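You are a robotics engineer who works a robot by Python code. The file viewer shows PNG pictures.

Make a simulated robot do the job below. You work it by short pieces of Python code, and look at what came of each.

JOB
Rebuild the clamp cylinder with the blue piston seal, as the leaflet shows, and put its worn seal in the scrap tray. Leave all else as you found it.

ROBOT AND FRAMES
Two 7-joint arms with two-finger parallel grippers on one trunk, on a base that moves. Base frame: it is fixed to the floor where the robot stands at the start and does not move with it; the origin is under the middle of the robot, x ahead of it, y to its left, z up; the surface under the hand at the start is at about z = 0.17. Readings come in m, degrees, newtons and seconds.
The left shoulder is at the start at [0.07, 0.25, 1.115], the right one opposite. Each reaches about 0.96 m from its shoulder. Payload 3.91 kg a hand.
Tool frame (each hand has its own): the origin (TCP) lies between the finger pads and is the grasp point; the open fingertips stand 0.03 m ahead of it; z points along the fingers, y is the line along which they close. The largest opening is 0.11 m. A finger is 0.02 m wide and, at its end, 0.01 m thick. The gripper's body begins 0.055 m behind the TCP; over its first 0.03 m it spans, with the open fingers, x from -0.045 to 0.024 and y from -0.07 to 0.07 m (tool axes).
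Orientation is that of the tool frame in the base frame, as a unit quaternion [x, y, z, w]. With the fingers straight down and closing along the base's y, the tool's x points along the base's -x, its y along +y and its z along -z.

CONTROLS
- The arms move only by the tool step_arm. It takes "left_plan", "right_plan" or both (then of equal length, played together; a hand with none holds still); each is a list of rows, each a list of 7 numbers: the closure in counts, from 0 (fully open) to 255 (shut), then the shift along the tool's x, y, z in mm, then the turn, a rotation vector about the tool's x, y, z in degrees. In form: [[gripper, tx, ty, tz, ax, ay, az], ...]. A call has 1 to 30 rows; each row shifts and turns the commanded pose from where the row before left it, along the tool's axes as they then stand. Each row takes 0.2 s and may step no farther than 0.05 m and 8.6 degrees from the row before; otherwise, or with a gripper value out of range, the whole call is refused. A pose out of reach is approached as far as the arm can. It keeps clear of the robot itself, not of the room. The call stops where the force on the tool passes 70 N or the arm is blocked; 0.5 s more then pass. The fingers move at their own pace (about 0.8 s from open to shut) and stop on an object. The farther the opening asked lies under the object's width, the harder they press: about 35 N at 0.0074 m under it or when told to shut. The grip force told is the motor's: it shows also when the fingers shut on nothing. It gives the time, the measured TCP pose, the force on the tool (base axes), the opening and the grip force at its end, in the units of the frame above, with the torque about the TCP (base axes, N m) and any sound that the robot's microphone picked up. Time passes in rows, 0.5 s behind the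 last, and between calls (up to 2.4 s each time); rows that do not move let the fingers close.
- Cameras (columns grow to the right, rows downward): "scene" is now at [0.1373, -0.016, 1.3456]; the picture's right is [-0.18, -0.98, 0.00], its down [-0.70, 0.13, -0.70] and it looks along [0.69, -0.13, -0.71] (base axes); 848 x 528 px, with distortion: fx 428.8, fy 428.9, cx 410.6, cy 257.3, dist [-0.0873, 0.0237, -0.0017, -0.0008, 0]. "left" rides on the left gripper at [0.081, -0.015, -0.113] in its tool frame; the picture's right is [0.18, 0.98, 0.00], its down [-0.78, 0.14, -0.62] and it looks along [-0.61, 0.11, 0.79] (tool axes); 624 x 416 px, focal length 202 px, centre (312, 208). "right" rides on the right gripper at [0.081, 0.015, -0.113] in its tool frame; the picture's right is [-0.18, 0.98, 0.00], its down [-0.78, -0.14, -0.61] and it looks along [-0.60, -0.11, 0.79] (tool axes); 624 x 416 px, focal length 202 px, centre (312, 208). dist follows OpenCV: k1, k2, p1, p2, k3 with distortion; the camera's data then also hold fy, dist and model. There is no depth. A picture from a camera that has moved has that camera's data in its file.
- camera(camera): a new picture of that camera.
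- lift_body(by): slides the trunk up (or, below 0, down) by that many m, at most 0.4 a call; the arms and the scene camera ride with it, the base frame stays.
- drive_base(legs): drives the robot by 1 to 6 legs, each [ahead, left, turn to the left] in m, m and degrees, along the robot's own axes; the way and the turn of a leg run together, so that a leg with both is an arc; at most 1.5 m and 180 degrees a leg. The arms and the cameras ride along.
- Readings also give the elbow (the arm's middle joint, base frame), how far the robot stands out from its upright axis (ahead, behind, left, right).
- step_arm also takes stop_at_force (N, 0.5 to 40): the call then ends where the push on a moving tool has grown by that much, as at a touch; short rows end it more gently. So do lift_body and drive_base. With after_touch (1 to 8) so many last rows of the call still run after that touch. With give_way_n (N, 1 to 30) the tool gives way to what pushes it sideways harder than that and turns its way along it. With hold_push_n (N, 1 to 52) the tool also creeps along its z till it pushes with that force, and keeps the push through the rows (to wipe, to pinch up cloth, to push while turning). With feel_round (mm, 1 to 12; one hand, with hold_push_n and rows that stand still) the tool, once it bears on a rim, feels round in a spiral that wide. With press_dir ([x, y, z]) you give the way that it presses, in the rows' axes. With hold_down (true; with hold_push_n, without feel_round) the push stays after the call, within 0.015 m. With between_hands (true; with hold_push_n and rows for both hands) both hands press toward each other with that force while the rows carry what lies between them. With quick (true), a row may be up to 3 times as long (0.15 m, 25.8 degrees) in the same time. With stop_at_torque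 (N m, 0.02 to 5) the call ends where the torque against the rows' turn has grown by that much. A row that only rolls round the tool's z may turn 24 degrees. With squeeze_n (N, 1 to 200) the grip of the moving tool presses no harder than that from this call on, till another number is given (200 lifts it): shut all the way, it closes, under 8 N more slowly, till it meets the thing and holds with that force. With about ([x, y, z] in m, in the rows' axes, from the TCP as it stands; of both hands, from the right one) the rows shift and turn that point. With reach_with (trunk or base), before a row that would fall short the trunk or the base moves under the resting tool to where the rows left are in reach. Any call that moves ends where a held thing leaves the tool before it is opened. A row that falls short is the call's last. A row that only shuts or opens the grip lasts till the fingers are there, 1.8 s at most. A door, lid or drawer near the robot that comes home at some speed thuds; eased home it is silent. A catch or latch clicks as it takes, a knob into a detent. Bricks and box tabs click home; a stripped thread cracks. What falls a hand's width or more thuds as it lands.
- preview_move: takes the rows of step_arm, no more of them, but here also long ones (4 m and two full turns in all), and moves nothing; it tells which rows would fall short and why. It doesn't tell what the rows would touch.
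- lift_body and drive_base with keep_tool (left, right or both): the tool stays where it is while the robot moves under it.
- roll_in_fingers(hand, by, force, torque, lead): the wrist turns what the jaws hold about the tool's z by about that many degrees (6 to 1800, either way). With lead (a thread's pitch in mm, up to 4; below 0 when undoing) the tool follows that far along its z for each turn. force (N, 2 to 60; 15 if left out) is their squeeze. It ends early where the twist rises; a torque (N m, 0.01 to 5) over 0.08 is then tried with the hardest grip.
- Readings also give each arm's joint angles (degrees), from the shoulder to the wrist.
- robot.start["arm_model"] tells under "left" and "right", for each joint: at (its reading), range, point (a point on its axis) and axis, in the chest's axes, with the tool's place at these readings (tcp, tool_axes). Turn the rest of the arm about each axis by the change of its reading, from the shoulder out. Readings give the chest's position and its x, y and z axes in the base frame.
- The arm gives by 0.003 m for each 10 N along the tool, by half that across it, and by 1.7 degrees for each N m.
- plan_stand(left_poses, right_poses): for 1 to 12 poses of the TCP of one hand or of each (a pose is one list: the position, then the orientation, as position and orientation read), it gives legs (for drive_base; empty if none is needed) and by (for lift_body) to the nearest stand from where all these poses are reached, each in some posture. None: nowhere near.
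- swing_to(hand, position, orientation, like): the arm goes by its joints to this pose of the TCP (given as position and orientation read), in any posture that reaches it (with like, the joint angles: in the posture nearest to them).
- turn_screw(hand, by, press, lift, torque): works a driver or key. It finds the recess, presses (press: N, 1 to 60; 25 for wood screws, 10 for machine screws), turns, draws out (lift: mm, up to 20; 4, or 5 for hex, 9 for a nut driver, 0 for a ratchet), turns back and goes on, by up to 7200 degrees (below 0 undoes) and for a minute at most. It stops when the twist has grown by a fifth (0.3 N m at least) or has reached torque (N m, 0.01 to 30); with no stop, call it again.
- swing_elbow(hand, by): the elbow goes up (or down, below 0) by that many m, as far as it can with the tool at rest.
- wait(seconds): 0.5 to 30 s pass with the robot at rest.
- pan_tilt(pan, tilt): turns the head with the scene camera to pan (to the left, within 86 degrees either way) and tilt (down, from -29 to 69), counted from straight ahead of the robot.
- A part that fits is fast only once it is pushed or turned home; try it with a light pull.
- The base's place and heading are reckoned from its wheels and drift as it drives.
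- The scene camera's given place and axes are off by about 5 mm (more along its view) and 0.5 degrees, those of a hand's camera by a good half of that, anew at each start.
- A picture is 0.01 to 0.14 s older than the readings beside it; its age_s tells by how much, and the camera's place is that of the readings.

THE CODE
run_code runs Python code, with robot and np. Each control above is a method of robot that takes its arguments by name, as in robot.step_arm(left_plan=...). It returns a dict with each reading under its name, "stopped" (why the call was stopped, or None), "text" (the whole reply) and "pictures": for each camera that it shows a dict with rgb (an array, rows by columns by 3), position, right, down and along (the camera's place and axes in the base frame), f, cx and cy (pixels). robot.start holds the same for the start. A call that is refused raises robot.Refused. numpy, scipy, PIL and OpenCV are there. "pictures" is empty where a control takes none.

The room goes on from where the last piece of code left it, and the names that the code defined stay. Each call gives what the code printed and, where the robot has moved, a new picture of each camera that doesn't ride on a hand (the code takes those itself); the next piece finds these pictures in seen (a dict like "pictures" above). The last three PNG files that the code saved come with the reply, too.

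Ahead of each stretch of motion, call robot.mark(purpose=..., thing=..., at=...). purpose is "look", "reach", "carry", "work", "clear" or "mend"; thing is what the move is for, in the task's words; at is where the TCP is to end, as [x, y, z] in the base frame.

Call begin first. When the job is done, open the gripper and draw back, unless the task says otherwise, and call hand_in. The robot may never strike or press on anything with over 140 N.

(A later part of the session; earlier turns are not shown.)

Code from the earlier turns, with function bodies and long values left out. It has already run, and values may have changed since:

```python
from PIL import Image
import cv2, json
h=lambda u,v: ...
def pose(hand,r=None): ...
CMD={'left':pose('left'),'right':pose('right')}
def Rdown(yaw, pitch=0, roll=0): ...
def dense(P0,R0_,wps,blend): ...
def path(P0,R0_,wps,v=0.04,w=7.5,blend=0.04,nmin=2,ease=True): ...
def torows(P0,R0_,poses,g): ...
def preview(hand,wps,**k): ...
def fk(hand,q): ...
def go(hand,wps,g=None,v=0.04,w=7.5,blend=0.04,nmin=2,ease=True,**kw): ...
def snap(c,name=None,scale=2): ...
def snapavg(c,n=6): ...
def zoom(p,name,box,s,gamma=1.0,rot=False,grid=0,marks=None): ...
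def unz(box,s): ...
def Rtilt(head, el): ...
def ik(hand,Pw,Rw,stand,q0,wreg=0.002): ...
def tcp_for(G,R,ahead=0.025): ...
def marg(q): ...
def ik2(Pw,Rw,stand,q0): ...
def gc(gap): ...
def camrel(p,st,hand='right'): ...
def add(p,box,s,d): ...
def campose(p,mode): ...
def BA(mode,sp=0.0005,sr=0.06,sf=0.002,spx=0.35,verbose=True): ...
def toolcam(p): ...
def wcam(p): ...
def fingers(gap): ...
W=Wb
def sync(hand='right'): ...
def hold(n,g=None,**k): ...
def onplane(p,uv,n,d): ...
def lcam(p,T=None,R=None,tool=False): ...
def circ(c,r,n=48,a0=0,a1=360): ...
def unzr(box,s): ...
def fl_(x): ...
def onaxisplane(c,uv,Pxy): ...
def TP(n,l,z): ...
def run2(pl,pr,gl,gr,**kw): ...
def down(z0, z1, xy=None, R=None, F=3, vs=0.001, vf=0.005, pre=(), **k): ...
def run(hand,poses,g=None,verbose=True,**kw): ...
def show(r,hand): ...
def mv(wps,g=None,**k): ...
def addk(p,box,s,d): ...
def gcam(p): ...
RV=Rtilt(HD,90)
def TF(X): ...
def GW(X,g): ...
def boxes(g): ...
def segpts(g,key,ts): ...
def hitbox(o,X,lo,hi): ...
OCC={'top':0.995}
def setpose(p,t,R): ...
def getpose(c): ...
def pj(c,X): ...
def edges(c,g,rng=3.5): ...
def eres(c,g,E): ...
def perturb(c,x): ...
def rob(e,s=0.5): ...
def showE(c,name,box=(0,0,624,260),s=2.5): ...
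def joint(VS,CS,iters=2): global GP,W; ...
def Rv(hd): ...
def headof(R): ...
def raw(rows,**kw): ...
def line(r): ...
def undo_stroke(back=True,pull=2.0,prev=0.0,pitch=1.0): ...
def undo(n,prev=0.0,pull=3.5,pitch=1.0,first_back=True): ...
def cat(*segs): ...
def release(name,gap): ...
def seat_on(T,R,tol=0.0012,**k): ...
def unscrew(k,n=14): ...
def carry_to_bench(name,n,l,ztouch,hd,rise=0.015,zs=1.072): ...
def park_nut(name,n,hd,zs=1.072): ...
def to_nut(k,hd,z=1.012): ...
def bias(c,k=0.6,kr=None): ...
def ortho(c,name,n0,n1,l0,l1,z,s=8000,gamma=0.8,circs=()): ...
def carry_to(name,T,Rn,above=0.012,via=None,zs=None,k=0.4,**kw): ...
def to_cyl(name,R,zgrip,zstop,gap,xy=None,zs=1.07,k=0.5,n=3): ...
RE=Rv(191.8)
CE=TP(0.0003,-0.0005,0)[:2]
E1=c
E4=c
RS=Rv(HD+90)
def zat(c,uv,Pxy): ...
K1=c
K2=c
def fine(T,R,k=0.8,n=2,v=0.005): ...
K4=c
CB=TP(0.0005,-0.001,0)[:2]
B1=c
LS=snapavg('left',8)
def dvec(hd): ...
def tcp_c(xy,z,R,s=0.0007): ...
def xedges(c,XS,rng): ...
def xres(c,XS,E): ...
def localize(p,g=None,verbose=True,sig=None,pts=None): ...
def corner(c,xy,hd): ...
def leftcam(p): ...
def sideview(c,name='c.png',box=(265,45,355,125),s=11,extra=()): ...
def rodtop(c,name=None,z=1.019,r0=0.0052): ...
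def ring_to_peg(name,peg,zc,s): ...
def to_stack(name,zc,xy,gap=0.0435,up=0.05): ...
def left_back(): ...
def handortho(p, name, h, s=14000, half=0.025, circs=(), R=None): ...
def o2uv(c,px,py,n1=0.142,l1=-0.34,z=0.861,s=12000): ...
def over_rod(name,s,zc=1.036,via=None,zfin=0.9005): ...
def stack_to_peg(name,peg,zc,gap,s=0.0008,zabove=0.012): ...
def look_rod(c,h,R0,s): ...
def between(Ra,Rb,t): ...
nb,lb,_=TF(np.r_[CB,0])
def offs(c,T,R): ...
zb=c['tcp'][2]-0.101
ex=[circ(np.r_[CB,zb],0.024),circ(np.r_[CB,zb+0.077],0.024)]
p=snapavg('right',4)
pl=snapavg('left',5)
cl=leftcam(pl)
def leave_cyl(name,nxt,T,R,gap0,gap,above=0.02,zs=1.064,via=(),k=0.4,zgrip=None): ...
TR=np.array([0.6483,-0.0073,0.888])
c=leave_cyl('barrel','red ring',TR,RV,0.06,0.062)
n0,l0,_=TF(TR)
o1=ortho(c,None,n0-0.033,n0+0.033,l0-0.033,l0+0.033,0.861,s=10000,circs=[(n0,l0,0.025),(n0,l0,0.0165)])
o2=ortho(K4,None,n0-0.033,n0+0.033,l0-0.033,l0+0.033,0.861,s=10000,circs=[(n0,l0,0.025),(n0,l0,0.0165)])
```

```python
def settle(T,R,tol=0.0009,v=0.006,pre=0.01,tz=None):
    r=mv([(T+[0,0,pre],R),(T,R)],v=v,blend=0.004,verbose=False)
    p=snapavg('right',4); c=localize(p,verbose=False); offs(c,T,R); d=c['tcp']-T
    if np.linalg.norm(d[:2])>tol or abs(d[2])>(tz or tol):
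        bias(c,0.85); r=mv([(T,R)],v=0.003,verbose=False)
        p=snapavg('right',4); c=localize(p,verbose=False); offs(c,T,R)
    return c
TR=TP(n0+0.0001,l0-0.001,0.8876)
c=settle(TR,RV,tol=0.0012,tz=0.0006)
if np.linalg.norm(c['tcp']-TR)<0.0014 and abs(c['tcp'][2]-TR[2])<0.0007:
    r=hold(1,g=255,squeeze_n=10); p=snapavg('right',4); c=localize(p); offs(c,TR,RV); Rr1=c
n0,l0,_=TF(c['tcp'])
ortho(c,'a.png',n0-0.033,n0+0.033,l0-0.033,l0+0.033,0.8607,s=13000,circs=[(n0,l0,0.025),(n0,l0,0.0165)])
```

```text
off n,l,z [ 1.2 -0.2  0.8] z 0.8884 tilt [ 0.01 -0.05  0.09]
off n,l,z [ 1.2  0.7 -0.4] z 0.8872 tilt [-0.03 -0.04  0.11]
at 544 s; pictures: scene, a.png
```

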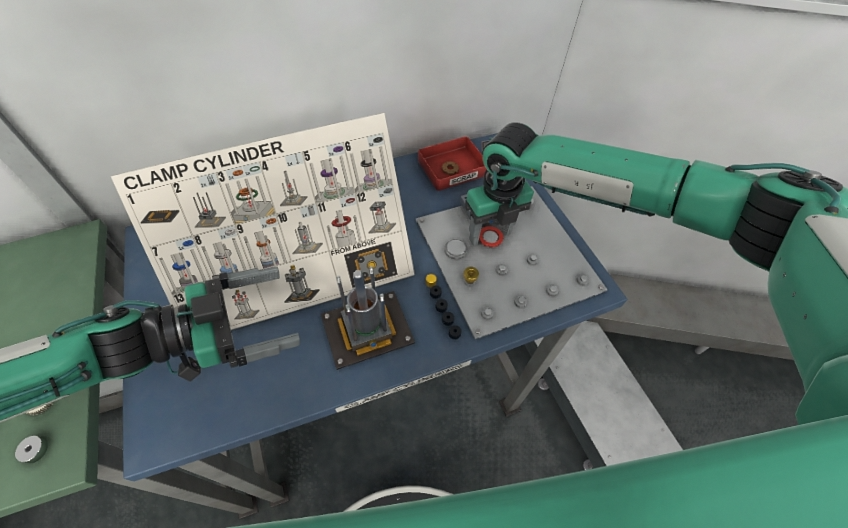

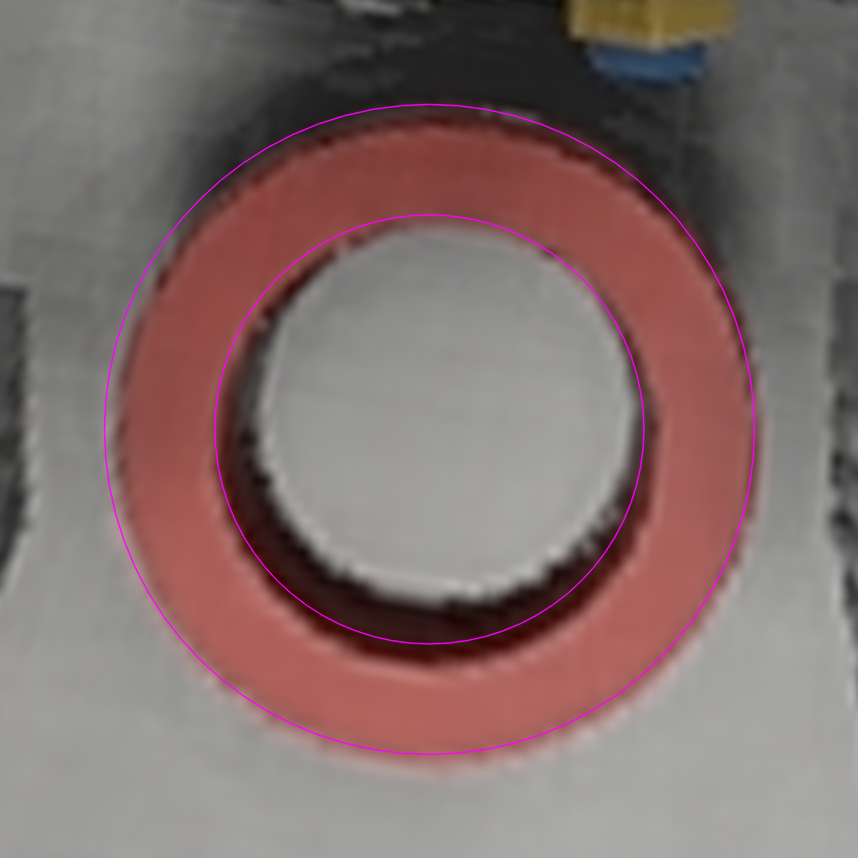

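```python
r=hold(1,g=255,squeeze_n=10); p=snapavg('right',4); c=localize(p); Rr1=c
def vortho(p,h,half=0.033,s=10000,circs=(),name=None):
    # plane square to the tool, h along its z from the TCP; up in the picture = tool x, right = tool y
    a=np.arange(half,-half,-1/s); A,B=np.meshgrid(a,-a,indexing='ij'); X=np.stack([A,B,0*A+h],-1); uv,_=pj(toolcam(p),X)
    o=cv2.remap(p['f32'],uv[...,0].astype(np.float32),uv[...,1].astype(np.float32),cv2.INTER_CUBIC); o=(255*np.clip(o/255,0,1)**0.8).astype(np.uint8)
    for x_,y_,rr in circs: cv2.circle(o,(int((half+y_)*s*16),int((half-x_)*s*16)),int(rr*s*16),(255,0,255),1,cv2.LINE_AA,4)
    if name: Image.fromarray(o).save(name)
    return o
hR=c['tcp'][2]-0.8607; print(hR)
o1=vortho(c,hR,circs=[(-0.0012,0,0.025),(-0.0012,0,0.0168)])
robot.mark(purpose="carry",thing="red ring",at=[CB[0],CB[1],0.9785])
P0=CMD['right'][0]; G_=np.r_[CB,0]+0.0012*RS.apply([1,0,0])
wps=[(P0+[0,0,0.07],RV),(TP(0.025,-0.10,1.07),Rv(72)),(np.r_[G_[:2],1.075],RS),(np.r_[G_[:2],1.05],RS)]
ps=cat((wps,dict(v=0.035,w=8.4,blend=[0.05,0.04,0.01])),([(np.r_[G_[:2],0.998],RS)],dict(v=0.015)))
r=run('right',ps); p=snapavg('right',4); c=localize(p); offs(c,np.r_[G_[:2],0.998],RS); Rr2=c
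o2=vortho(c,hR,circs=[(-0.0012,0,0.025),(-0.0012,0,0.0168)])
Image.fromarray(np.hstack([o1,o2])).save('a.png')
ortho(c,'b.png',-0.035,0.035,-0.035,0.035,0.948,s=11000,circs=[(nb,lb,0.024),(nb,lb,0.0207)])
zoom(snapavg('left',4),'c.png',(255,100,355,200),9,0.8,rot=True)
```

```text
t 545.3 stopped False | pos [ 0.6496 -0.0066  0.8871] head 12.2 el 89.9 | F [-1.6, -0.6, 2.1] T [-0.06, 0.05, 0.02] gap 0.0495 grip 7.6 | J [  65   38  -88   80 -108   74   32] chest z 1.326
   meas-cmd mm [ 1.   1.7 -0.5] deg [-0.1  -0.13  0.07]
loc 214 n 140 mad 0.12 tcp [ 0.6495 -0.0077  0.887 ] true-read [-0.1 -1.1 -0.1] sd [0.2 0.3 0.1]
0.026278473544030678
t 550.7 stopped False | pos [0.4868 0.2552 0.9992] head 101.9 el 90.0 | F [0.3, -0.3, -1.1] T [0.0, 0.02, -0.01] gap 0.0495 grip 7.5 | J [  75   18  -94  105 -106   86  -14] chest z 1.3255
   meas-cmd mm [-2.2  0.3  1.2] deg [-0.   -0.   -0.17]
loc 215 n 164 mad 0.07 tcp [0.487  0.2557 0.9993] true-read [0.2 0.5 0.1] sd [0.5 0.5 0.4]
off n,l,z [-1.9  1.2  1.3] z 0.9993 tilt [-0.   -0.02 -0.19]
at 551 s; pictures: scene, a.png, b.png, c.png
```

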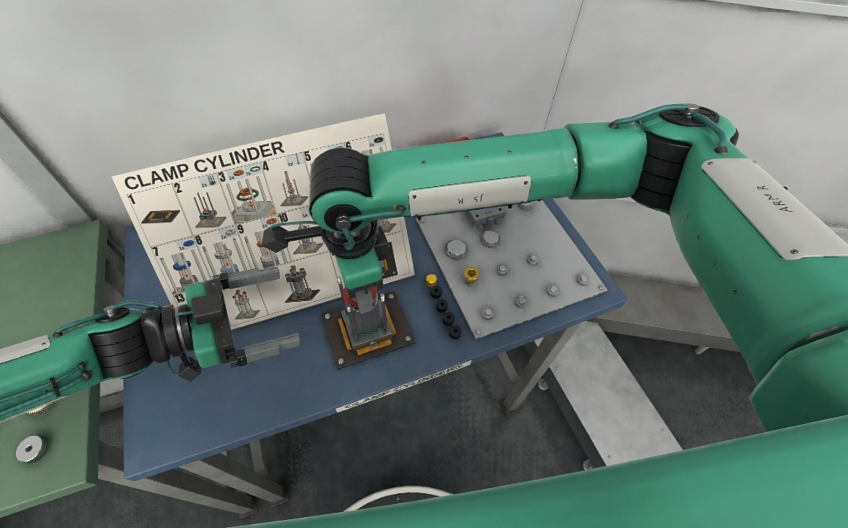

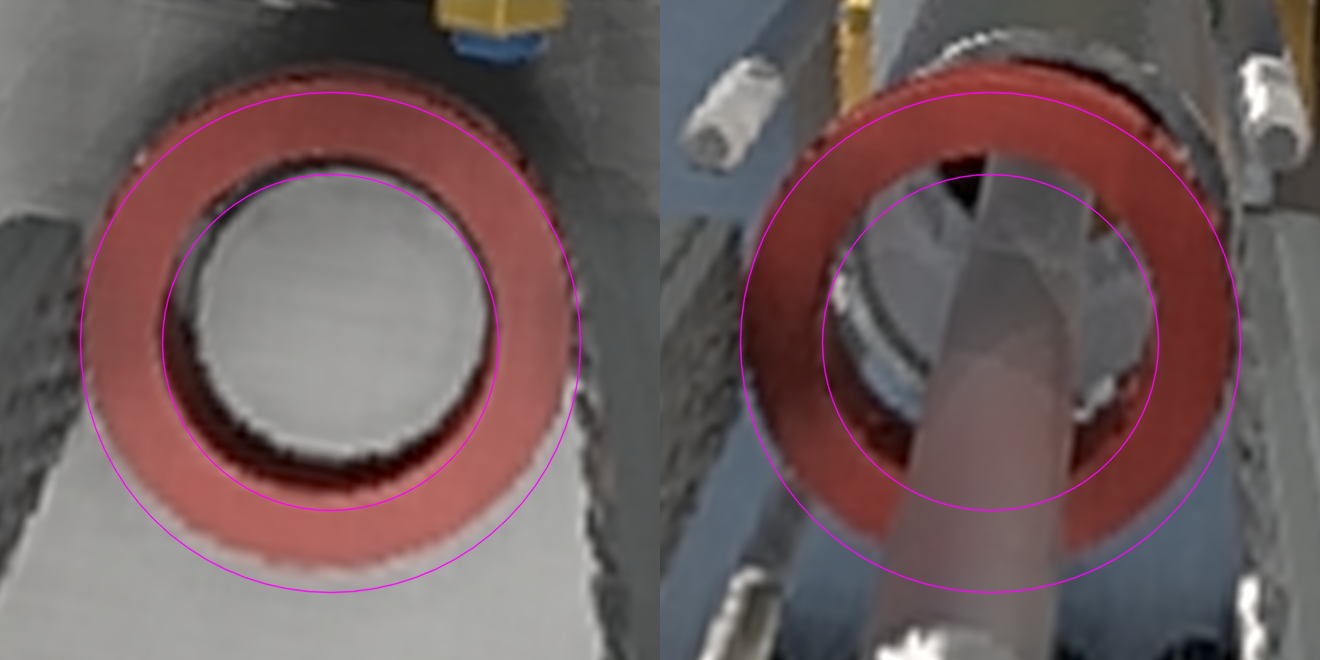

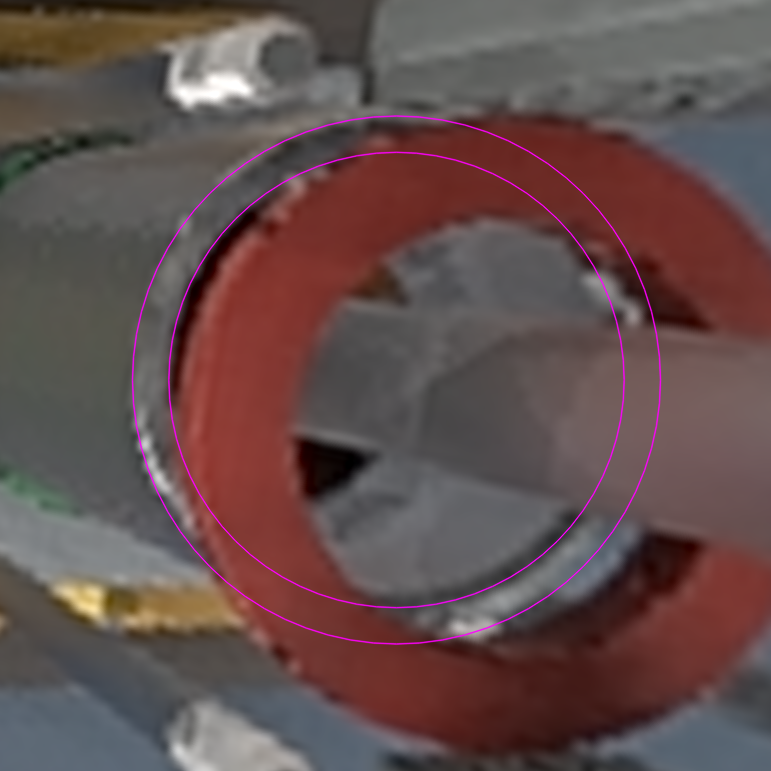

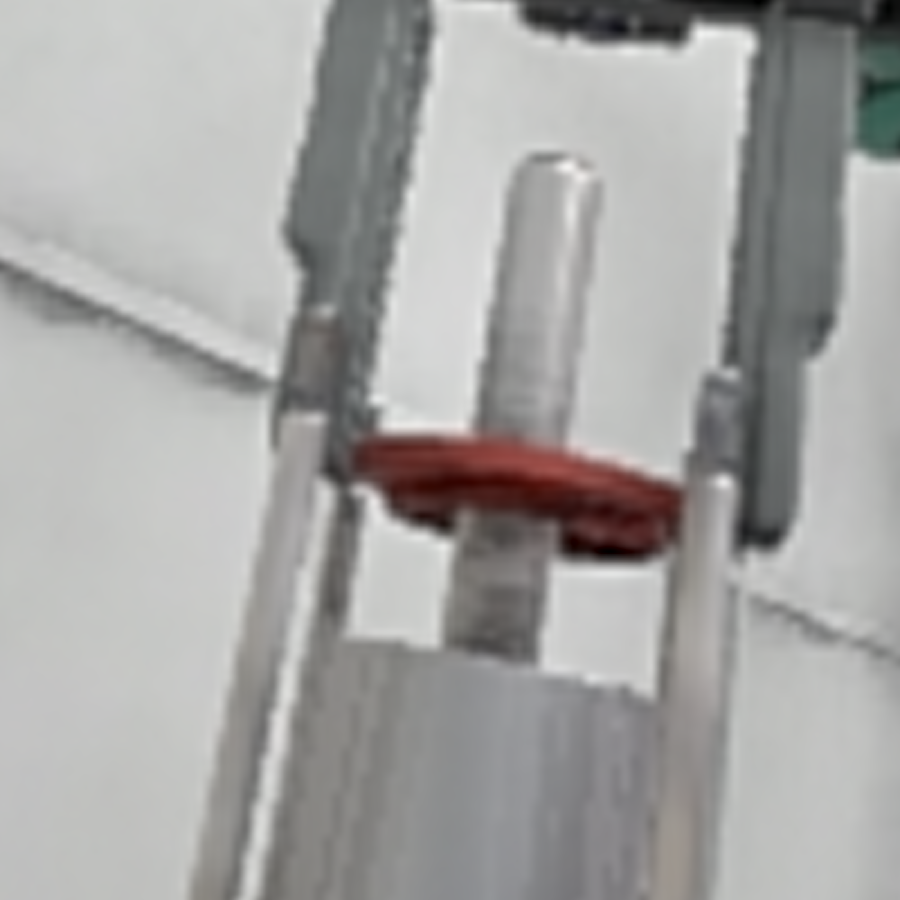

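```python
print(bias(c,0.6))
inh=np.array([0.0012,-0.0002,0]); G_=np.r_[CB,0]-RS.apply(inh); G_[2]=0.987
r=mv([(G_+[0,0,0.004],RS),(G_,RS)],v=0.004,blend=0.003,verbose=False)
p=snapavg('right',4); c=localize(p); offs(c,G_,RS)
pl=snapavg('left',5); cl=leftcam(pl); C_=c['tcp']+c['Rt'].apply(inh+[0,0,hR])
ex=[circ(C_,0.0248),circ(C_-[0,0,0.004],0.0248),circ(C_-[0,0,0.008],0.02),circ(np.r_[CB,0.948],0.024)]
o1=zoom(pl,'c.png',(275,105,345,155),14,0.8,rot=True,marks=[pj(cl,e)[0] for e in ex]); o2=zoom(pl,'c.png',(275,105,345,155),14,0.8,rot=True)
Image.fromarray(np.vstack([o1,o2])).save('c.png')
o1=vortho(c,hR,circs=[(0.0012,-0.0002,0.025),(0.0012,-0.0002,0.0168)]); o2=vortho(K2,K2['tcp'][2]-0.952,circs=[(0,0,0.025),(0,0,0.0168)])
Image.fromarray(np.hstack([o1,o2])).save('a.png')
```

```text
[-2.08  0.76  1.26 -0.   -0.02 -0.19]
loc 217 n 158 mad 0.07 tcp [0.4893 0.253  0.9862] true-read [ 0.1  0.6 -0.6] sd [0.5 0.5 0.3]
off n,l,z [-0.4  0.5 -0.8] z 0.9862 tilt [ 0.   -0.01 -0.19]
left shift [-0.17  0.17]
at 552 s; pictures: scene, c.png, a.png
```

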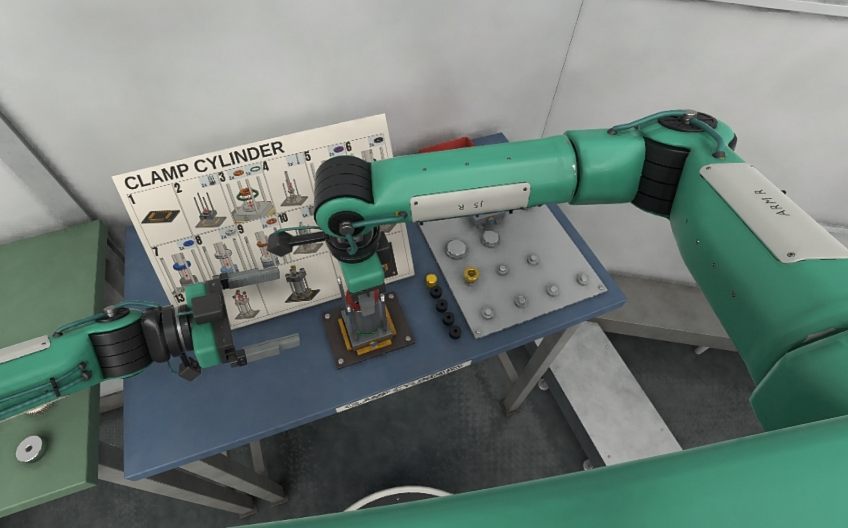

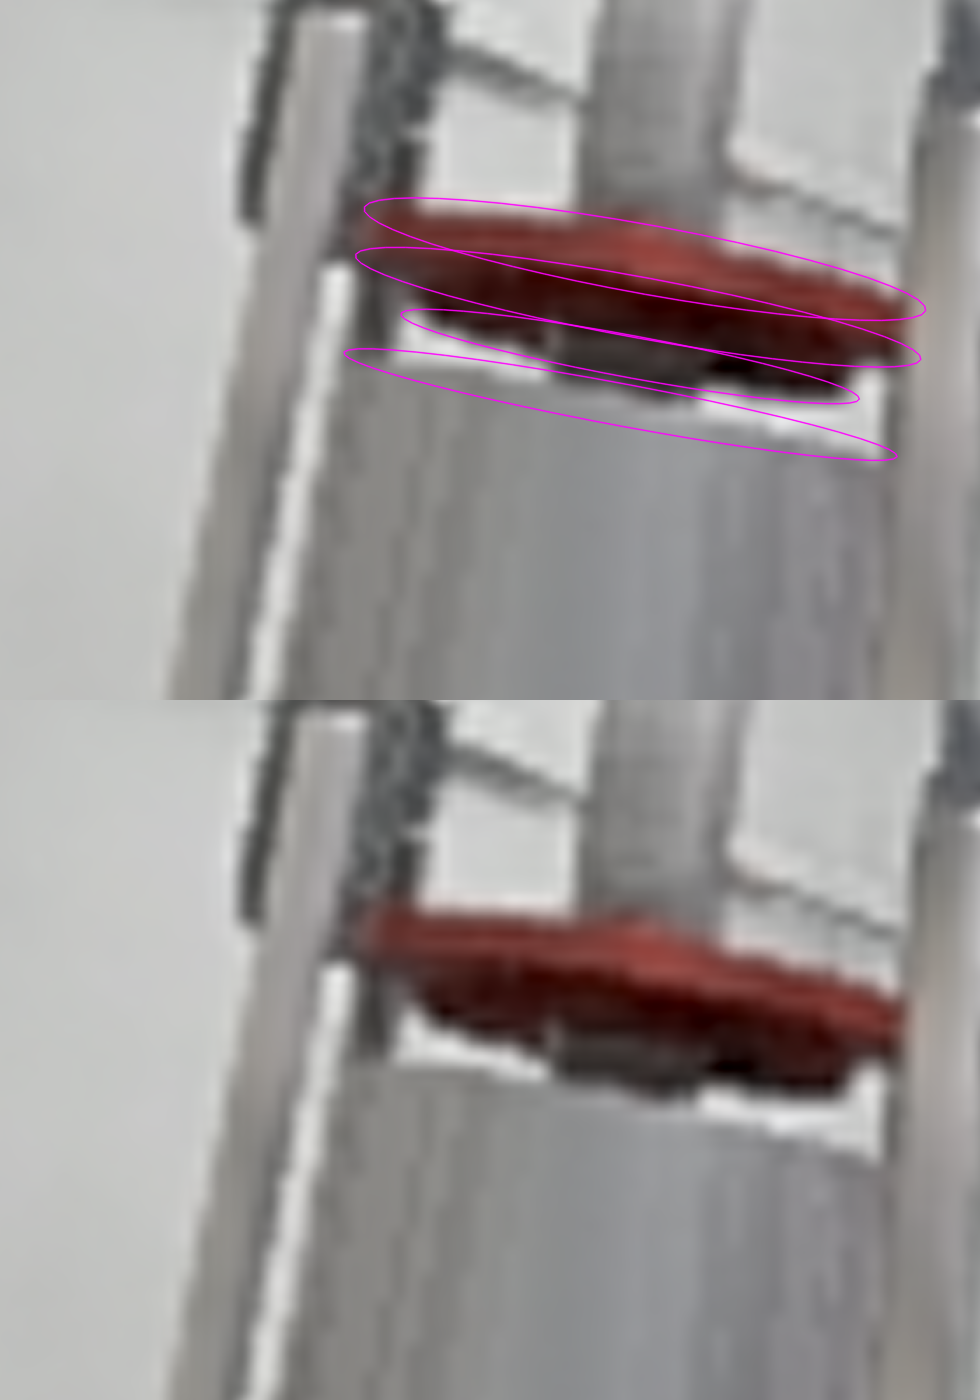

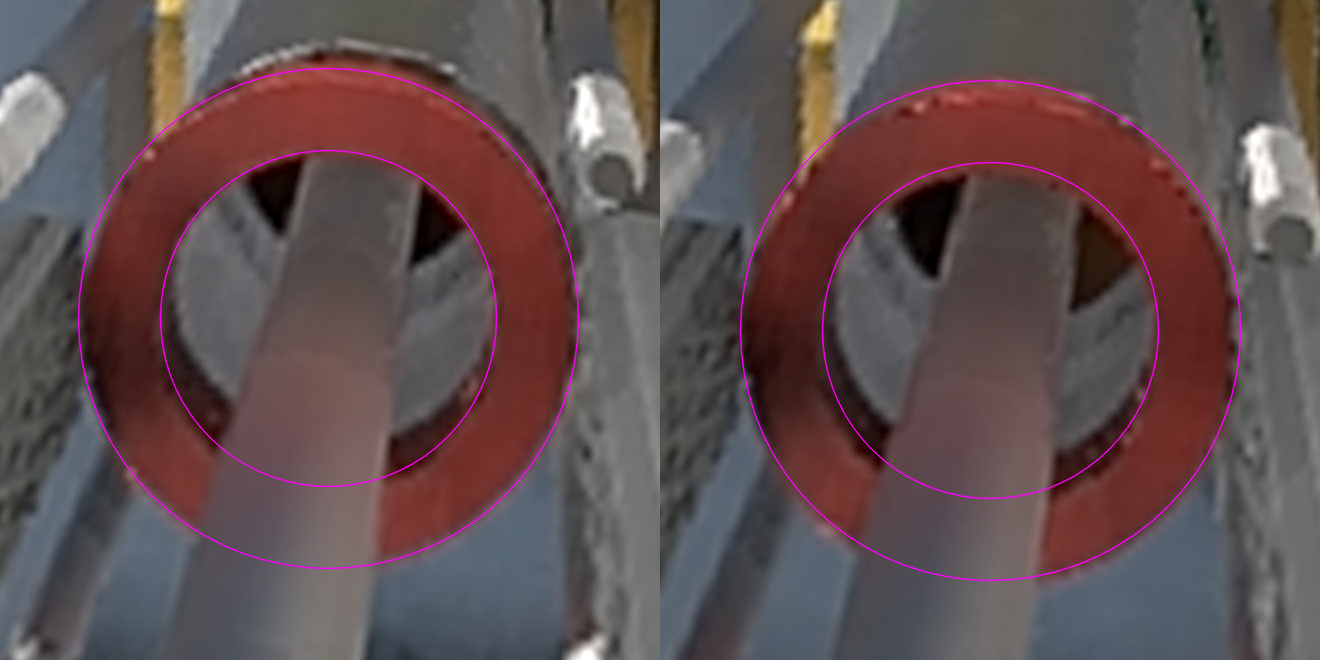

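```python
print(bias(c,0.6))
r=down(0.985,0.9765,xy=G_,R=RS,F=2.5,vs=0.001,vf=0.002)
p=snapavg('right',4); c=localize(p); offs(c,G_,RS)
o1=zoom(snapavg('left',5),'c.png',(275,105,345,145),14,0.8,rot=True)
if c['tcp'][2]<0.9793:
    robot.mark(purpose="clear",thing="red ring",at=[G_[0],G_[1],1.064])
    r=hold(1,g=gc(0.06)); p=snapavg('right',4); c=localize(p); offs(c,G_,RS)
o2=zoom(snapavg('left',5),'c.png',(275,105,345,145),14,0.8,rot=True)
Image.fromarray(np.vstack([o1,o2])).save('c.png')
o1=ortho(c,None,-0.033,0.033,-0.033,0.033,0.952,s=10000,circs=[(nb,lb,0.0248),(nb,lb,0.0168)]); o2=ortho(K1,None,-0.033,0.033,-0.033,0.033,0.952,s=10000,circs=[(nb,lb,0.0248),(nb,lb,0.0168)])
Image.fromarray(np.hstack([o1,o2])).save('a.png')
```

```text
[-0.44  0.39 -0.76  0.   -0.01 -0.19]
t 554.9 stopped True | pos [0.4899 0.2522 0.9769] head 101.9 el 90.0 | F [-0.8, -0.8, -0.4] T [0.02, 0.0, -0.03] gap 0.0495 grip 8.0 | J [  73   18  -95  104 -108   84  -15] chest z 1.3255
   >> stopped in row 10 (right hand): the force on the tool changed by as much as was asked; the commanded pose now lies on the row's line, as far along as the tool got
   meas-cmd mm [ 0.2 -0.4  0. ] deg [-0.   -0.   -0.17]
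loc 219 n 155 mad 0.09 tcp [0.4895 0.2522 0.9777] true-read [-0.4  0.   0.8] sd [0.5 0.4 0.3]
off n,l,z [-0.4 -0.3 -9.3] z 0.9777 tilt [-0.02  0.   -0.21]
t 555.2 stopped False | pos [0.4898 0.2523 0.9769] head 101.9 el 90.1 | F [0.7, 0.0, 0.4] T [-0.01, 0.02, 0.02] gap 0.0604 grip 0.0 | J [  73   18  -95  104 -108   84  -15] chest z 1.3255
   meas-cmd mm [ 0.1 -0.3  0. ] deg [-0.09  0.07 -0.17]
loc 221 n 138 mad 0.08 tcp [0.4893 0.2524 0.9778] true-read [-0.5  0.1  0.9] sd [0.5 0.4 0.3]
off n,l,z [-0.4 -0.1 -9.2] z 0.9778 tilt [-0.1   0.08 -0.21]
at 555 s; pictures: scene, c.png, a.png
```

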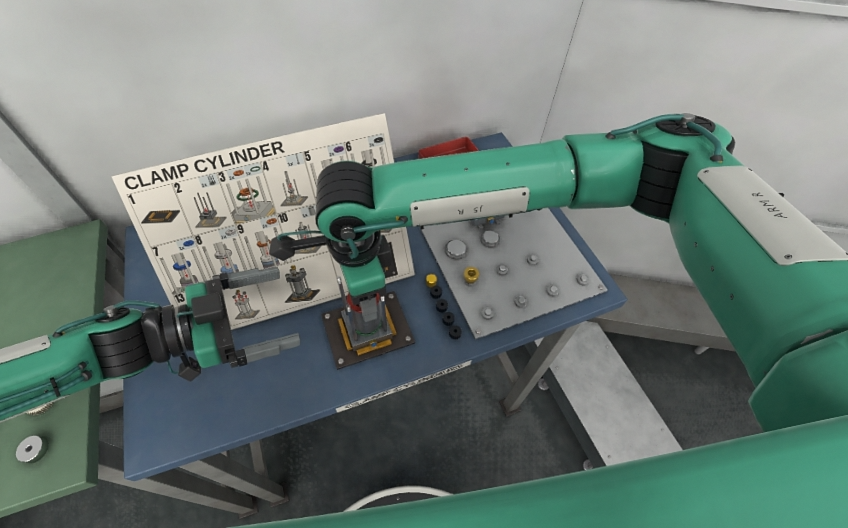

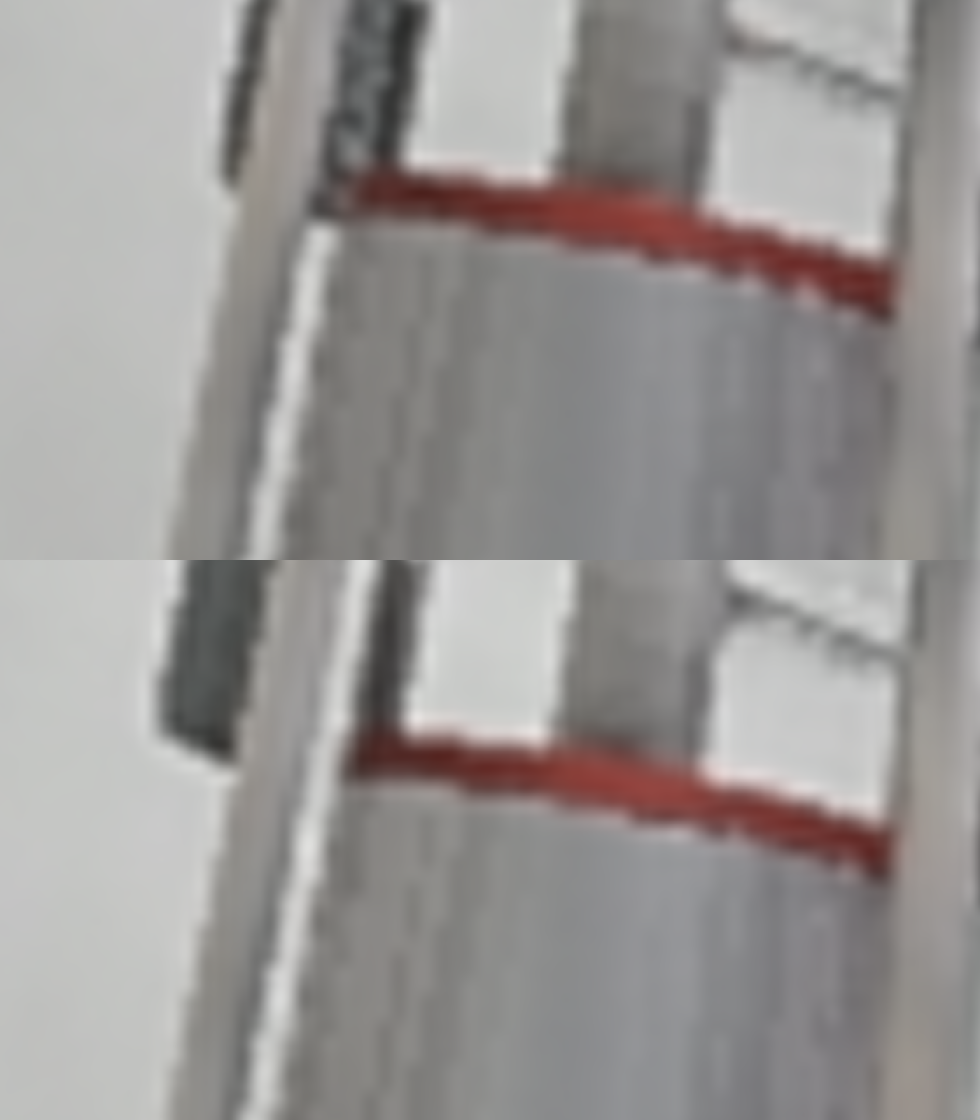

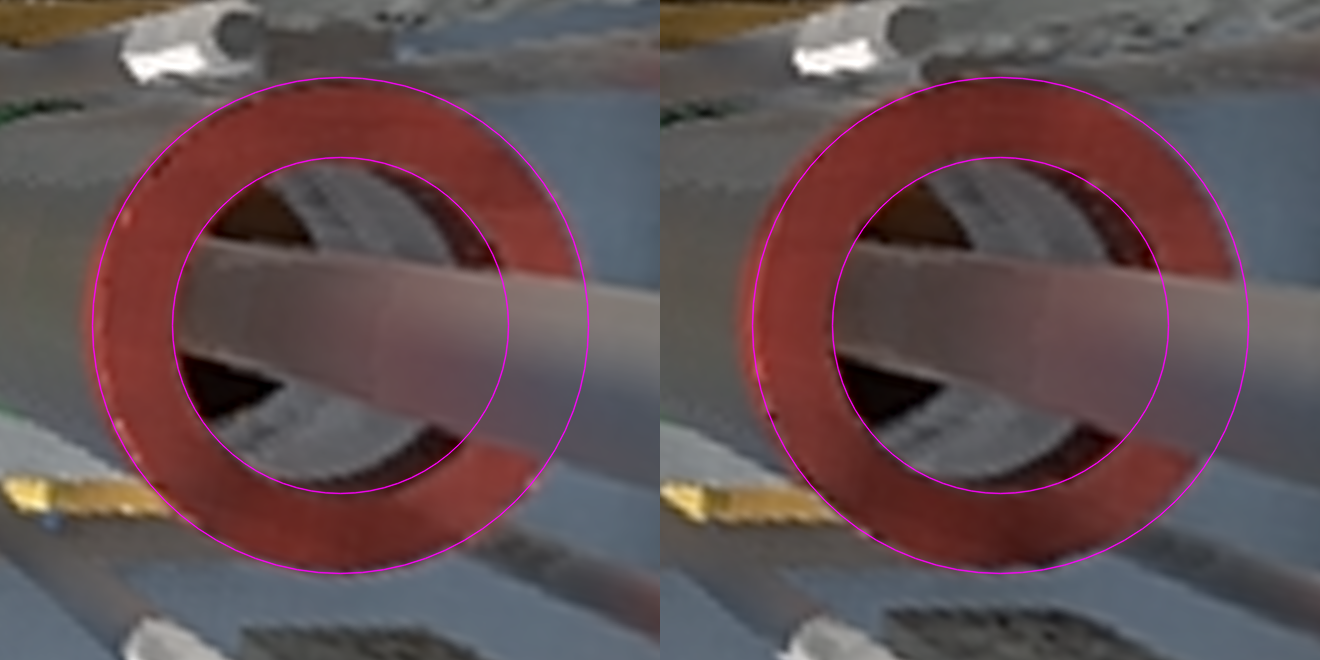

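```python
print(bias(c,0.4))
TE=np.array([0.7233,-0.0079,0.8872]); P0,R0_=CMD['right']
robot.mark(purpose="reach",thing="end cap",at=TE.tolist())
wps=[(np.r_[P0[:2],1.072],RS),(TP(0.05,-0.21,1.06),Rv(150)),(TE+[0,0,0.08],RE),(TE+[0,0,0.028],RE)]
ps=path(P0,R0_,wps,v=0.035,w=8.4,blend=[0.012,0.06,0.025])
gs=[gc(0.06) if np.linalg.norm(P_[:2]-P0[:2])<0.03 else gc(0.085) for P_,_ in ps]
tx=robot.preview_move(right_plan=torows(P0,R0_,ps+[(TE,RE)],gs+[gs[-1]]))['text']; print(tx)
if 'every row is in reach' in tx:
    r=run('right',ps,gs); p=snapavg('right',4); c=localize(p); print('bias',bias(c,0.4)); Ec1=c
    n0,l0,_=TF(TE); print(n0,l0)
    cs=[(n0+a,l0+b,0.00375) for a in(-0.026,0.026) for b in(-0.026,0.026)]+[(n0,l0,0.01)]
    o1=ortho(c,None,n0-0.045,n0+0.045,l0-0.045,l0+0.045,0.8735,s=7500,circs=cs)
    o2=ortho(E4,None,n0-0.045,n0+0.045,l0-0.045,l0+0.045,0.8735,s=7500,circs=cs)
    Image.fromarray(np.hstack([o1,o2])).save('a.png'); Image.fromarray(p['rgb']).save('b.png')
```

```text
[-0.4  -0.21  0.85 -0.1   0.08 -0.21]
every row is in reach
t 559.2 stopped False | pos [ 0.7247 -0.0089  0.9147] head -167.9 el 90.0 | F [-0.4, -0.2, 0.4] T [-0.01, 0.05, -0.04] gap 0.0856 grip 0.1 | J [  73   30  -93   63  -98   73 -157] chest z 1.3249
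   meas-cmd mm [ 1.4 -1.  -0.5] deg [0.23 0.02 0.26]
loc 223 n 85 mad 0.04 tcp [ 0.7254 -0.0079  0.9146] true-read [ 0.7  1.  -0.1] sd [0.4 0.5 0.1]
bias [ 2.09 -0.05 -0.6   0.29 -0.01  0.2 ]
0.17446085290499172 -0.30586557636266115
at 559 s; pictures: scene, a.png, b.png
```

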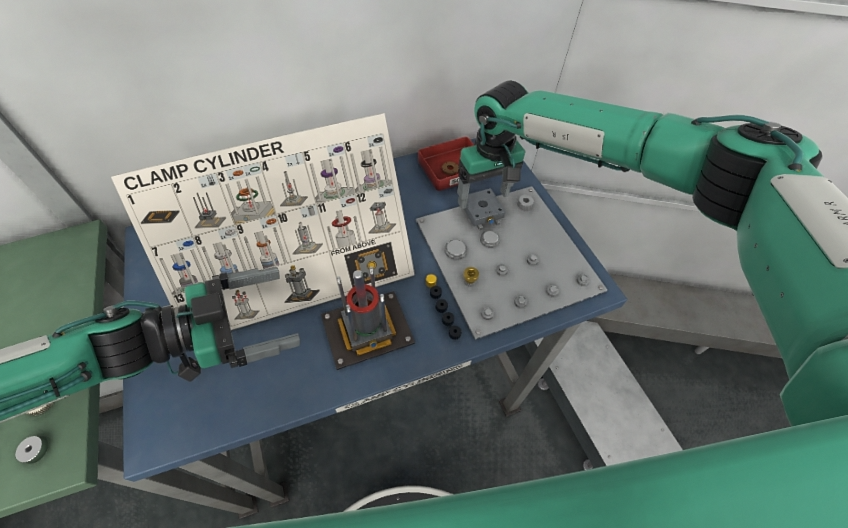

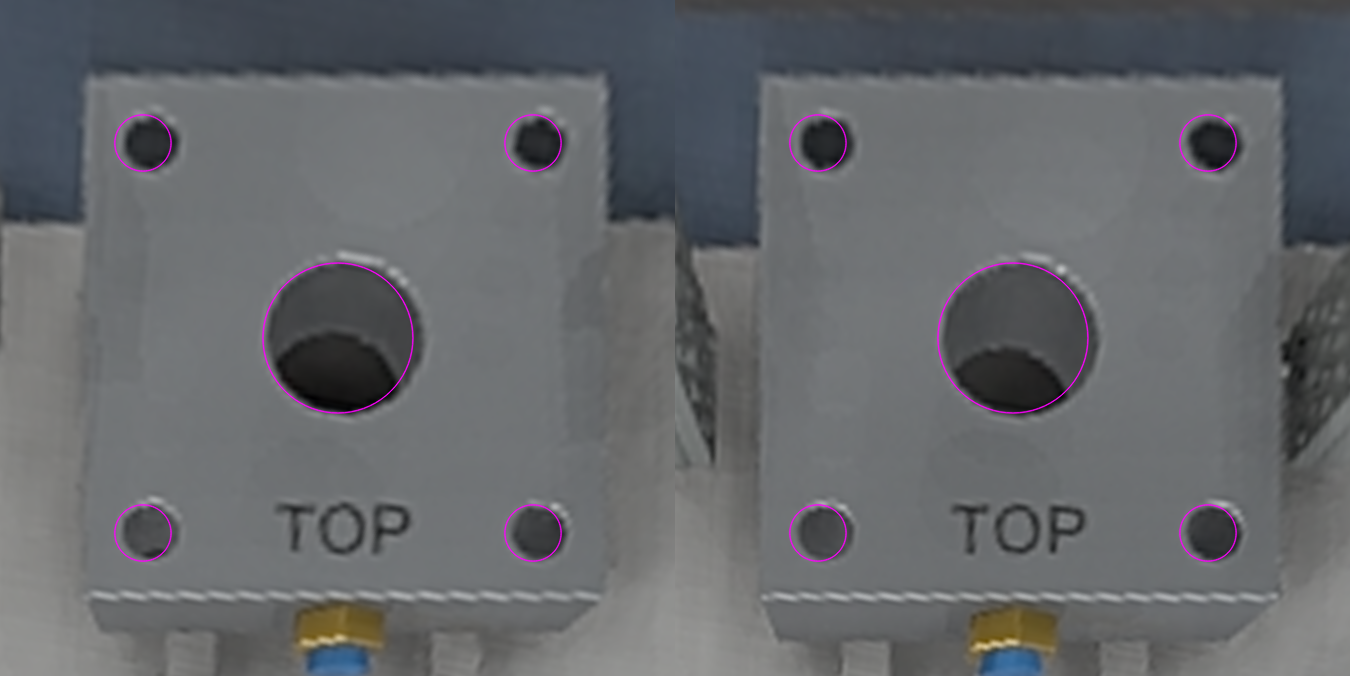

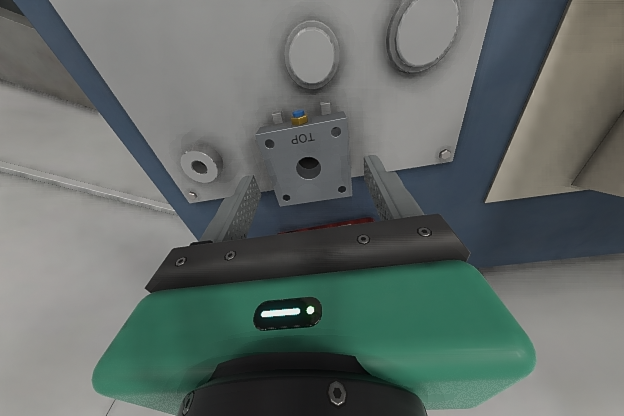

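```python
TE=TP(n0+0.0002,l0-0.0009,0.8873)
c=settle(TE,RE,tol=0.0015,tz=0.001,pre=0.012)
r=hold(1,g=255,squeeze_n=200); p=snapavg('right',5); c=localize(p); offs(c,TE,RE); Ec2=c
hE=c['tcp'][2]-0.8735; print(hE, E1['tcp'][2]-0.972)
cs=[(a,b,0.00375) for a in(-0.026,0.026) for b in(-0.026,0.026)]+[(0,0,0.01)]
o1=vortho(c,hE,half=0.042,s=8000,circs=cs); o2=vortho(E1,E1['tcp'][2]-0.972,half=0.042,s=8000,circs=cs)
Image.fromarray(np.hstack([o1,o2])).save('a.png')
```

```text
off n,l,z [ 1.4  2.5 -0.4] z 0.8869 tilt [ 0.23 -0.12  0.09]
off n,l,z [-0.5  0.3 -0.5] z 0.8868 tilt [-0.23  0.06  0.06]
t 563.3 stopped False | pos [ 0.723  -0.0092  0.8868] head -168.2 el 89.7 | F [-0.7, -0.8, -0.3] T [0.02, -0.03, -0.01] gap 0.0694 grip 35.0 | J [  71   28  -94   60  -99   71 -158] chest z 1.3249
   meas-cmd mm [-0.7 -0.5 -0.5] deg [-0.48  0.18  0.02]
loc 226 n 91 mad 0.04 tcp [ 0.7234 -0.0085  0.8867] true-read [ 0.4  0.7 -0.1] sd [0.3 0.5 0.1]
off n,l,z [-0.2  0.3 -0.6] z 0.8867 tilt [-0.44  0.13  0.03]
0.013242675321875508 0.01426362534360126
at 563 s; pictures: scene, a.png
```

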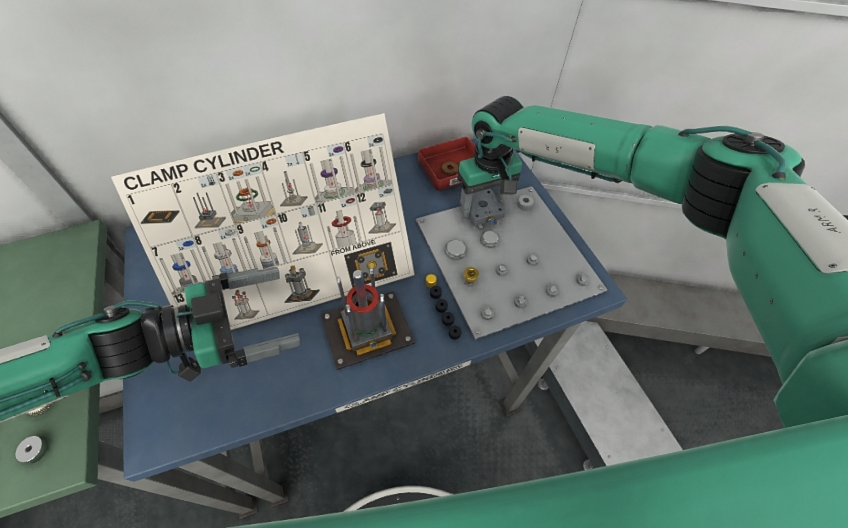

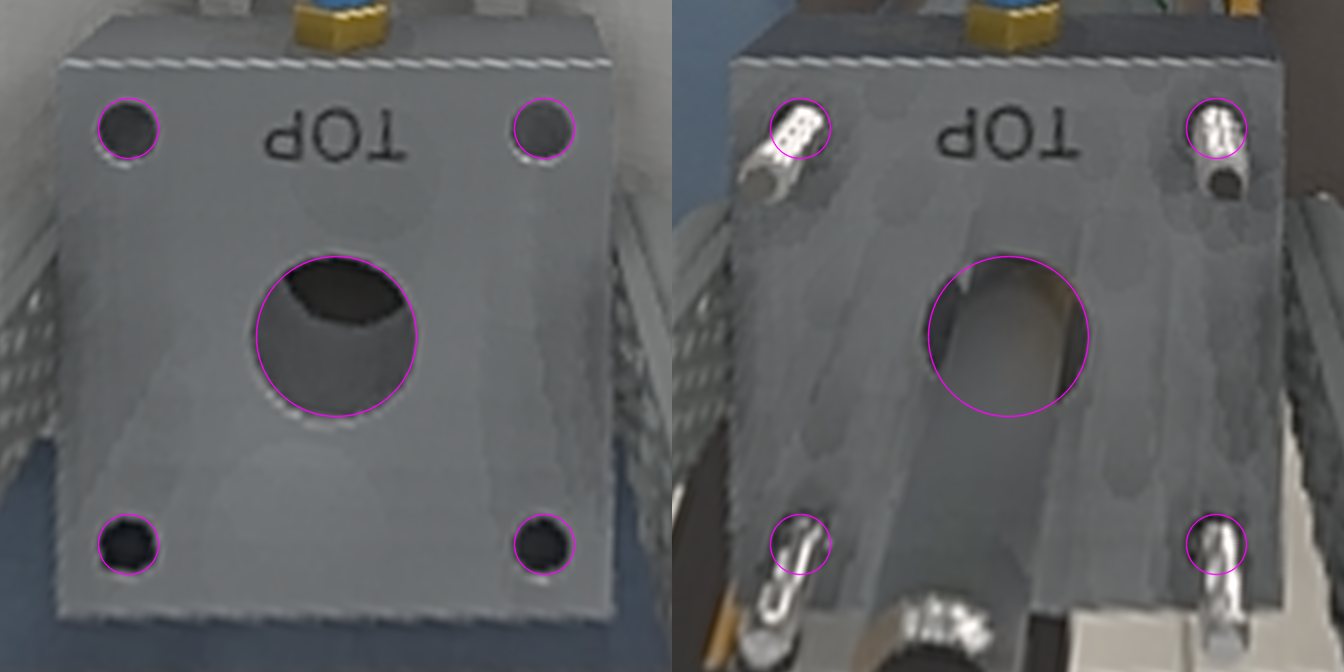

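```python
robot.mark(purpose="carry",thing="end cap",at=[CE[0],CE[1],0.9853])
P0=CMD['right'][0]
wps=[(P0+[0,0,0.09],RE),(TP(0.04,-0.19,1.075),RE),(np.r_[CE,1.08],RE),(np.r_[CE,1.062],RE)]
r=mv(wps,v=0.035,blend=[0.05,0.06,0.012])
p=snapavg('right',4); c=localize(p); offs(c,np.r_[CE,1.062],RE); bias(c,0.55)
r=mv([(np.r_[CE,1.056],RE),(np.r_[CE,1.024],RE)],v=0.005,blend=0.003,stop_at_force=4)
p=snapavg('right',5); c=localize(p); offs(c,np.r_[CE,1.024],RE); Ec3=c
def tips(c,name,hE):
    tp=[c['Rt'].inv().apply(np.r_[W['n'+k][:2],0.985]-c['tcp']) for k in('FL','FR','BL','BR')]; print(np.round(1000*np.array(tp),1))
tips(c,None,hE)
vortho(c,hE,half=0.042,s=11000,circs=cs,name='a.png')
pl=snapavg('left',5); cl=leftcam(pl)
ex=[circ(c['tcp']+c['Rt'].apply([a,b,hE+0.019]),0.00375) for a in(-0.026,0.026) for b in(-0.026,0.026)]
zoom(pl,'c.png',(250,120,350,210),10,0.7,rot=True,marks=[pj(cl,e)[0] for e in ex])
```

```text
t 566.9 stopped False | pos [0.489  0.2548 1.0629] head -168.1 el 90.0 | F [-0.3, -0.7, -2.2] T [0.05, 0.03, -0.01] gap 0.0694 grip 35.4 | J [  83   18  -93  107  -98   87 -102] chest z 1.3237
   meas-cmd mm [0.  0.6 0.9] deg [-0.11 -0.01  0.13]
loc 227 n 289 mad 0.08 tcp [0.489  0.2561 1.0631] true-read [0.  1.3 0.2] sd [0.5 0.3 0.4]
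off n,l,z [0.4 1.9 1.1] z 1.0631 tilt [-0.08  0.06 -0.11]
t 569.4 stopped False | pos [0.4899 0.2543 1.0225] head -168.1 el 90.0 | F [0.0, 0.6, -1.8] T [0.0, 0.02, 0.03] gap 0.0694 grip 35.1 | J [  80   18  -95  106 -102   85 -103] chest z 1.323
   meas-cmd mm [ 0.9  0.1 -1.5] deg [-0.11 -0.01  0.13]
loc 228 n 266 mad 0.06 tcp [0.4889 0.2546 1.0225] true-read [-1.   0.3  0. ] sd [0.4 0.3 0.3]
off n,l,z [-0.1  0.4 -1.5] z 1.0225 tilt [-0.12  0.1  -0.07]
[[ 25.5  25.5  37.6]
 [ 25.2 -26.3  37.6]
 [-26.1  25.9  37.4]
 [-26.7 -26.   37.5]]
left shift [-0.4   0.28]
at 569 s; pictures: scene, a.png, c.png
```

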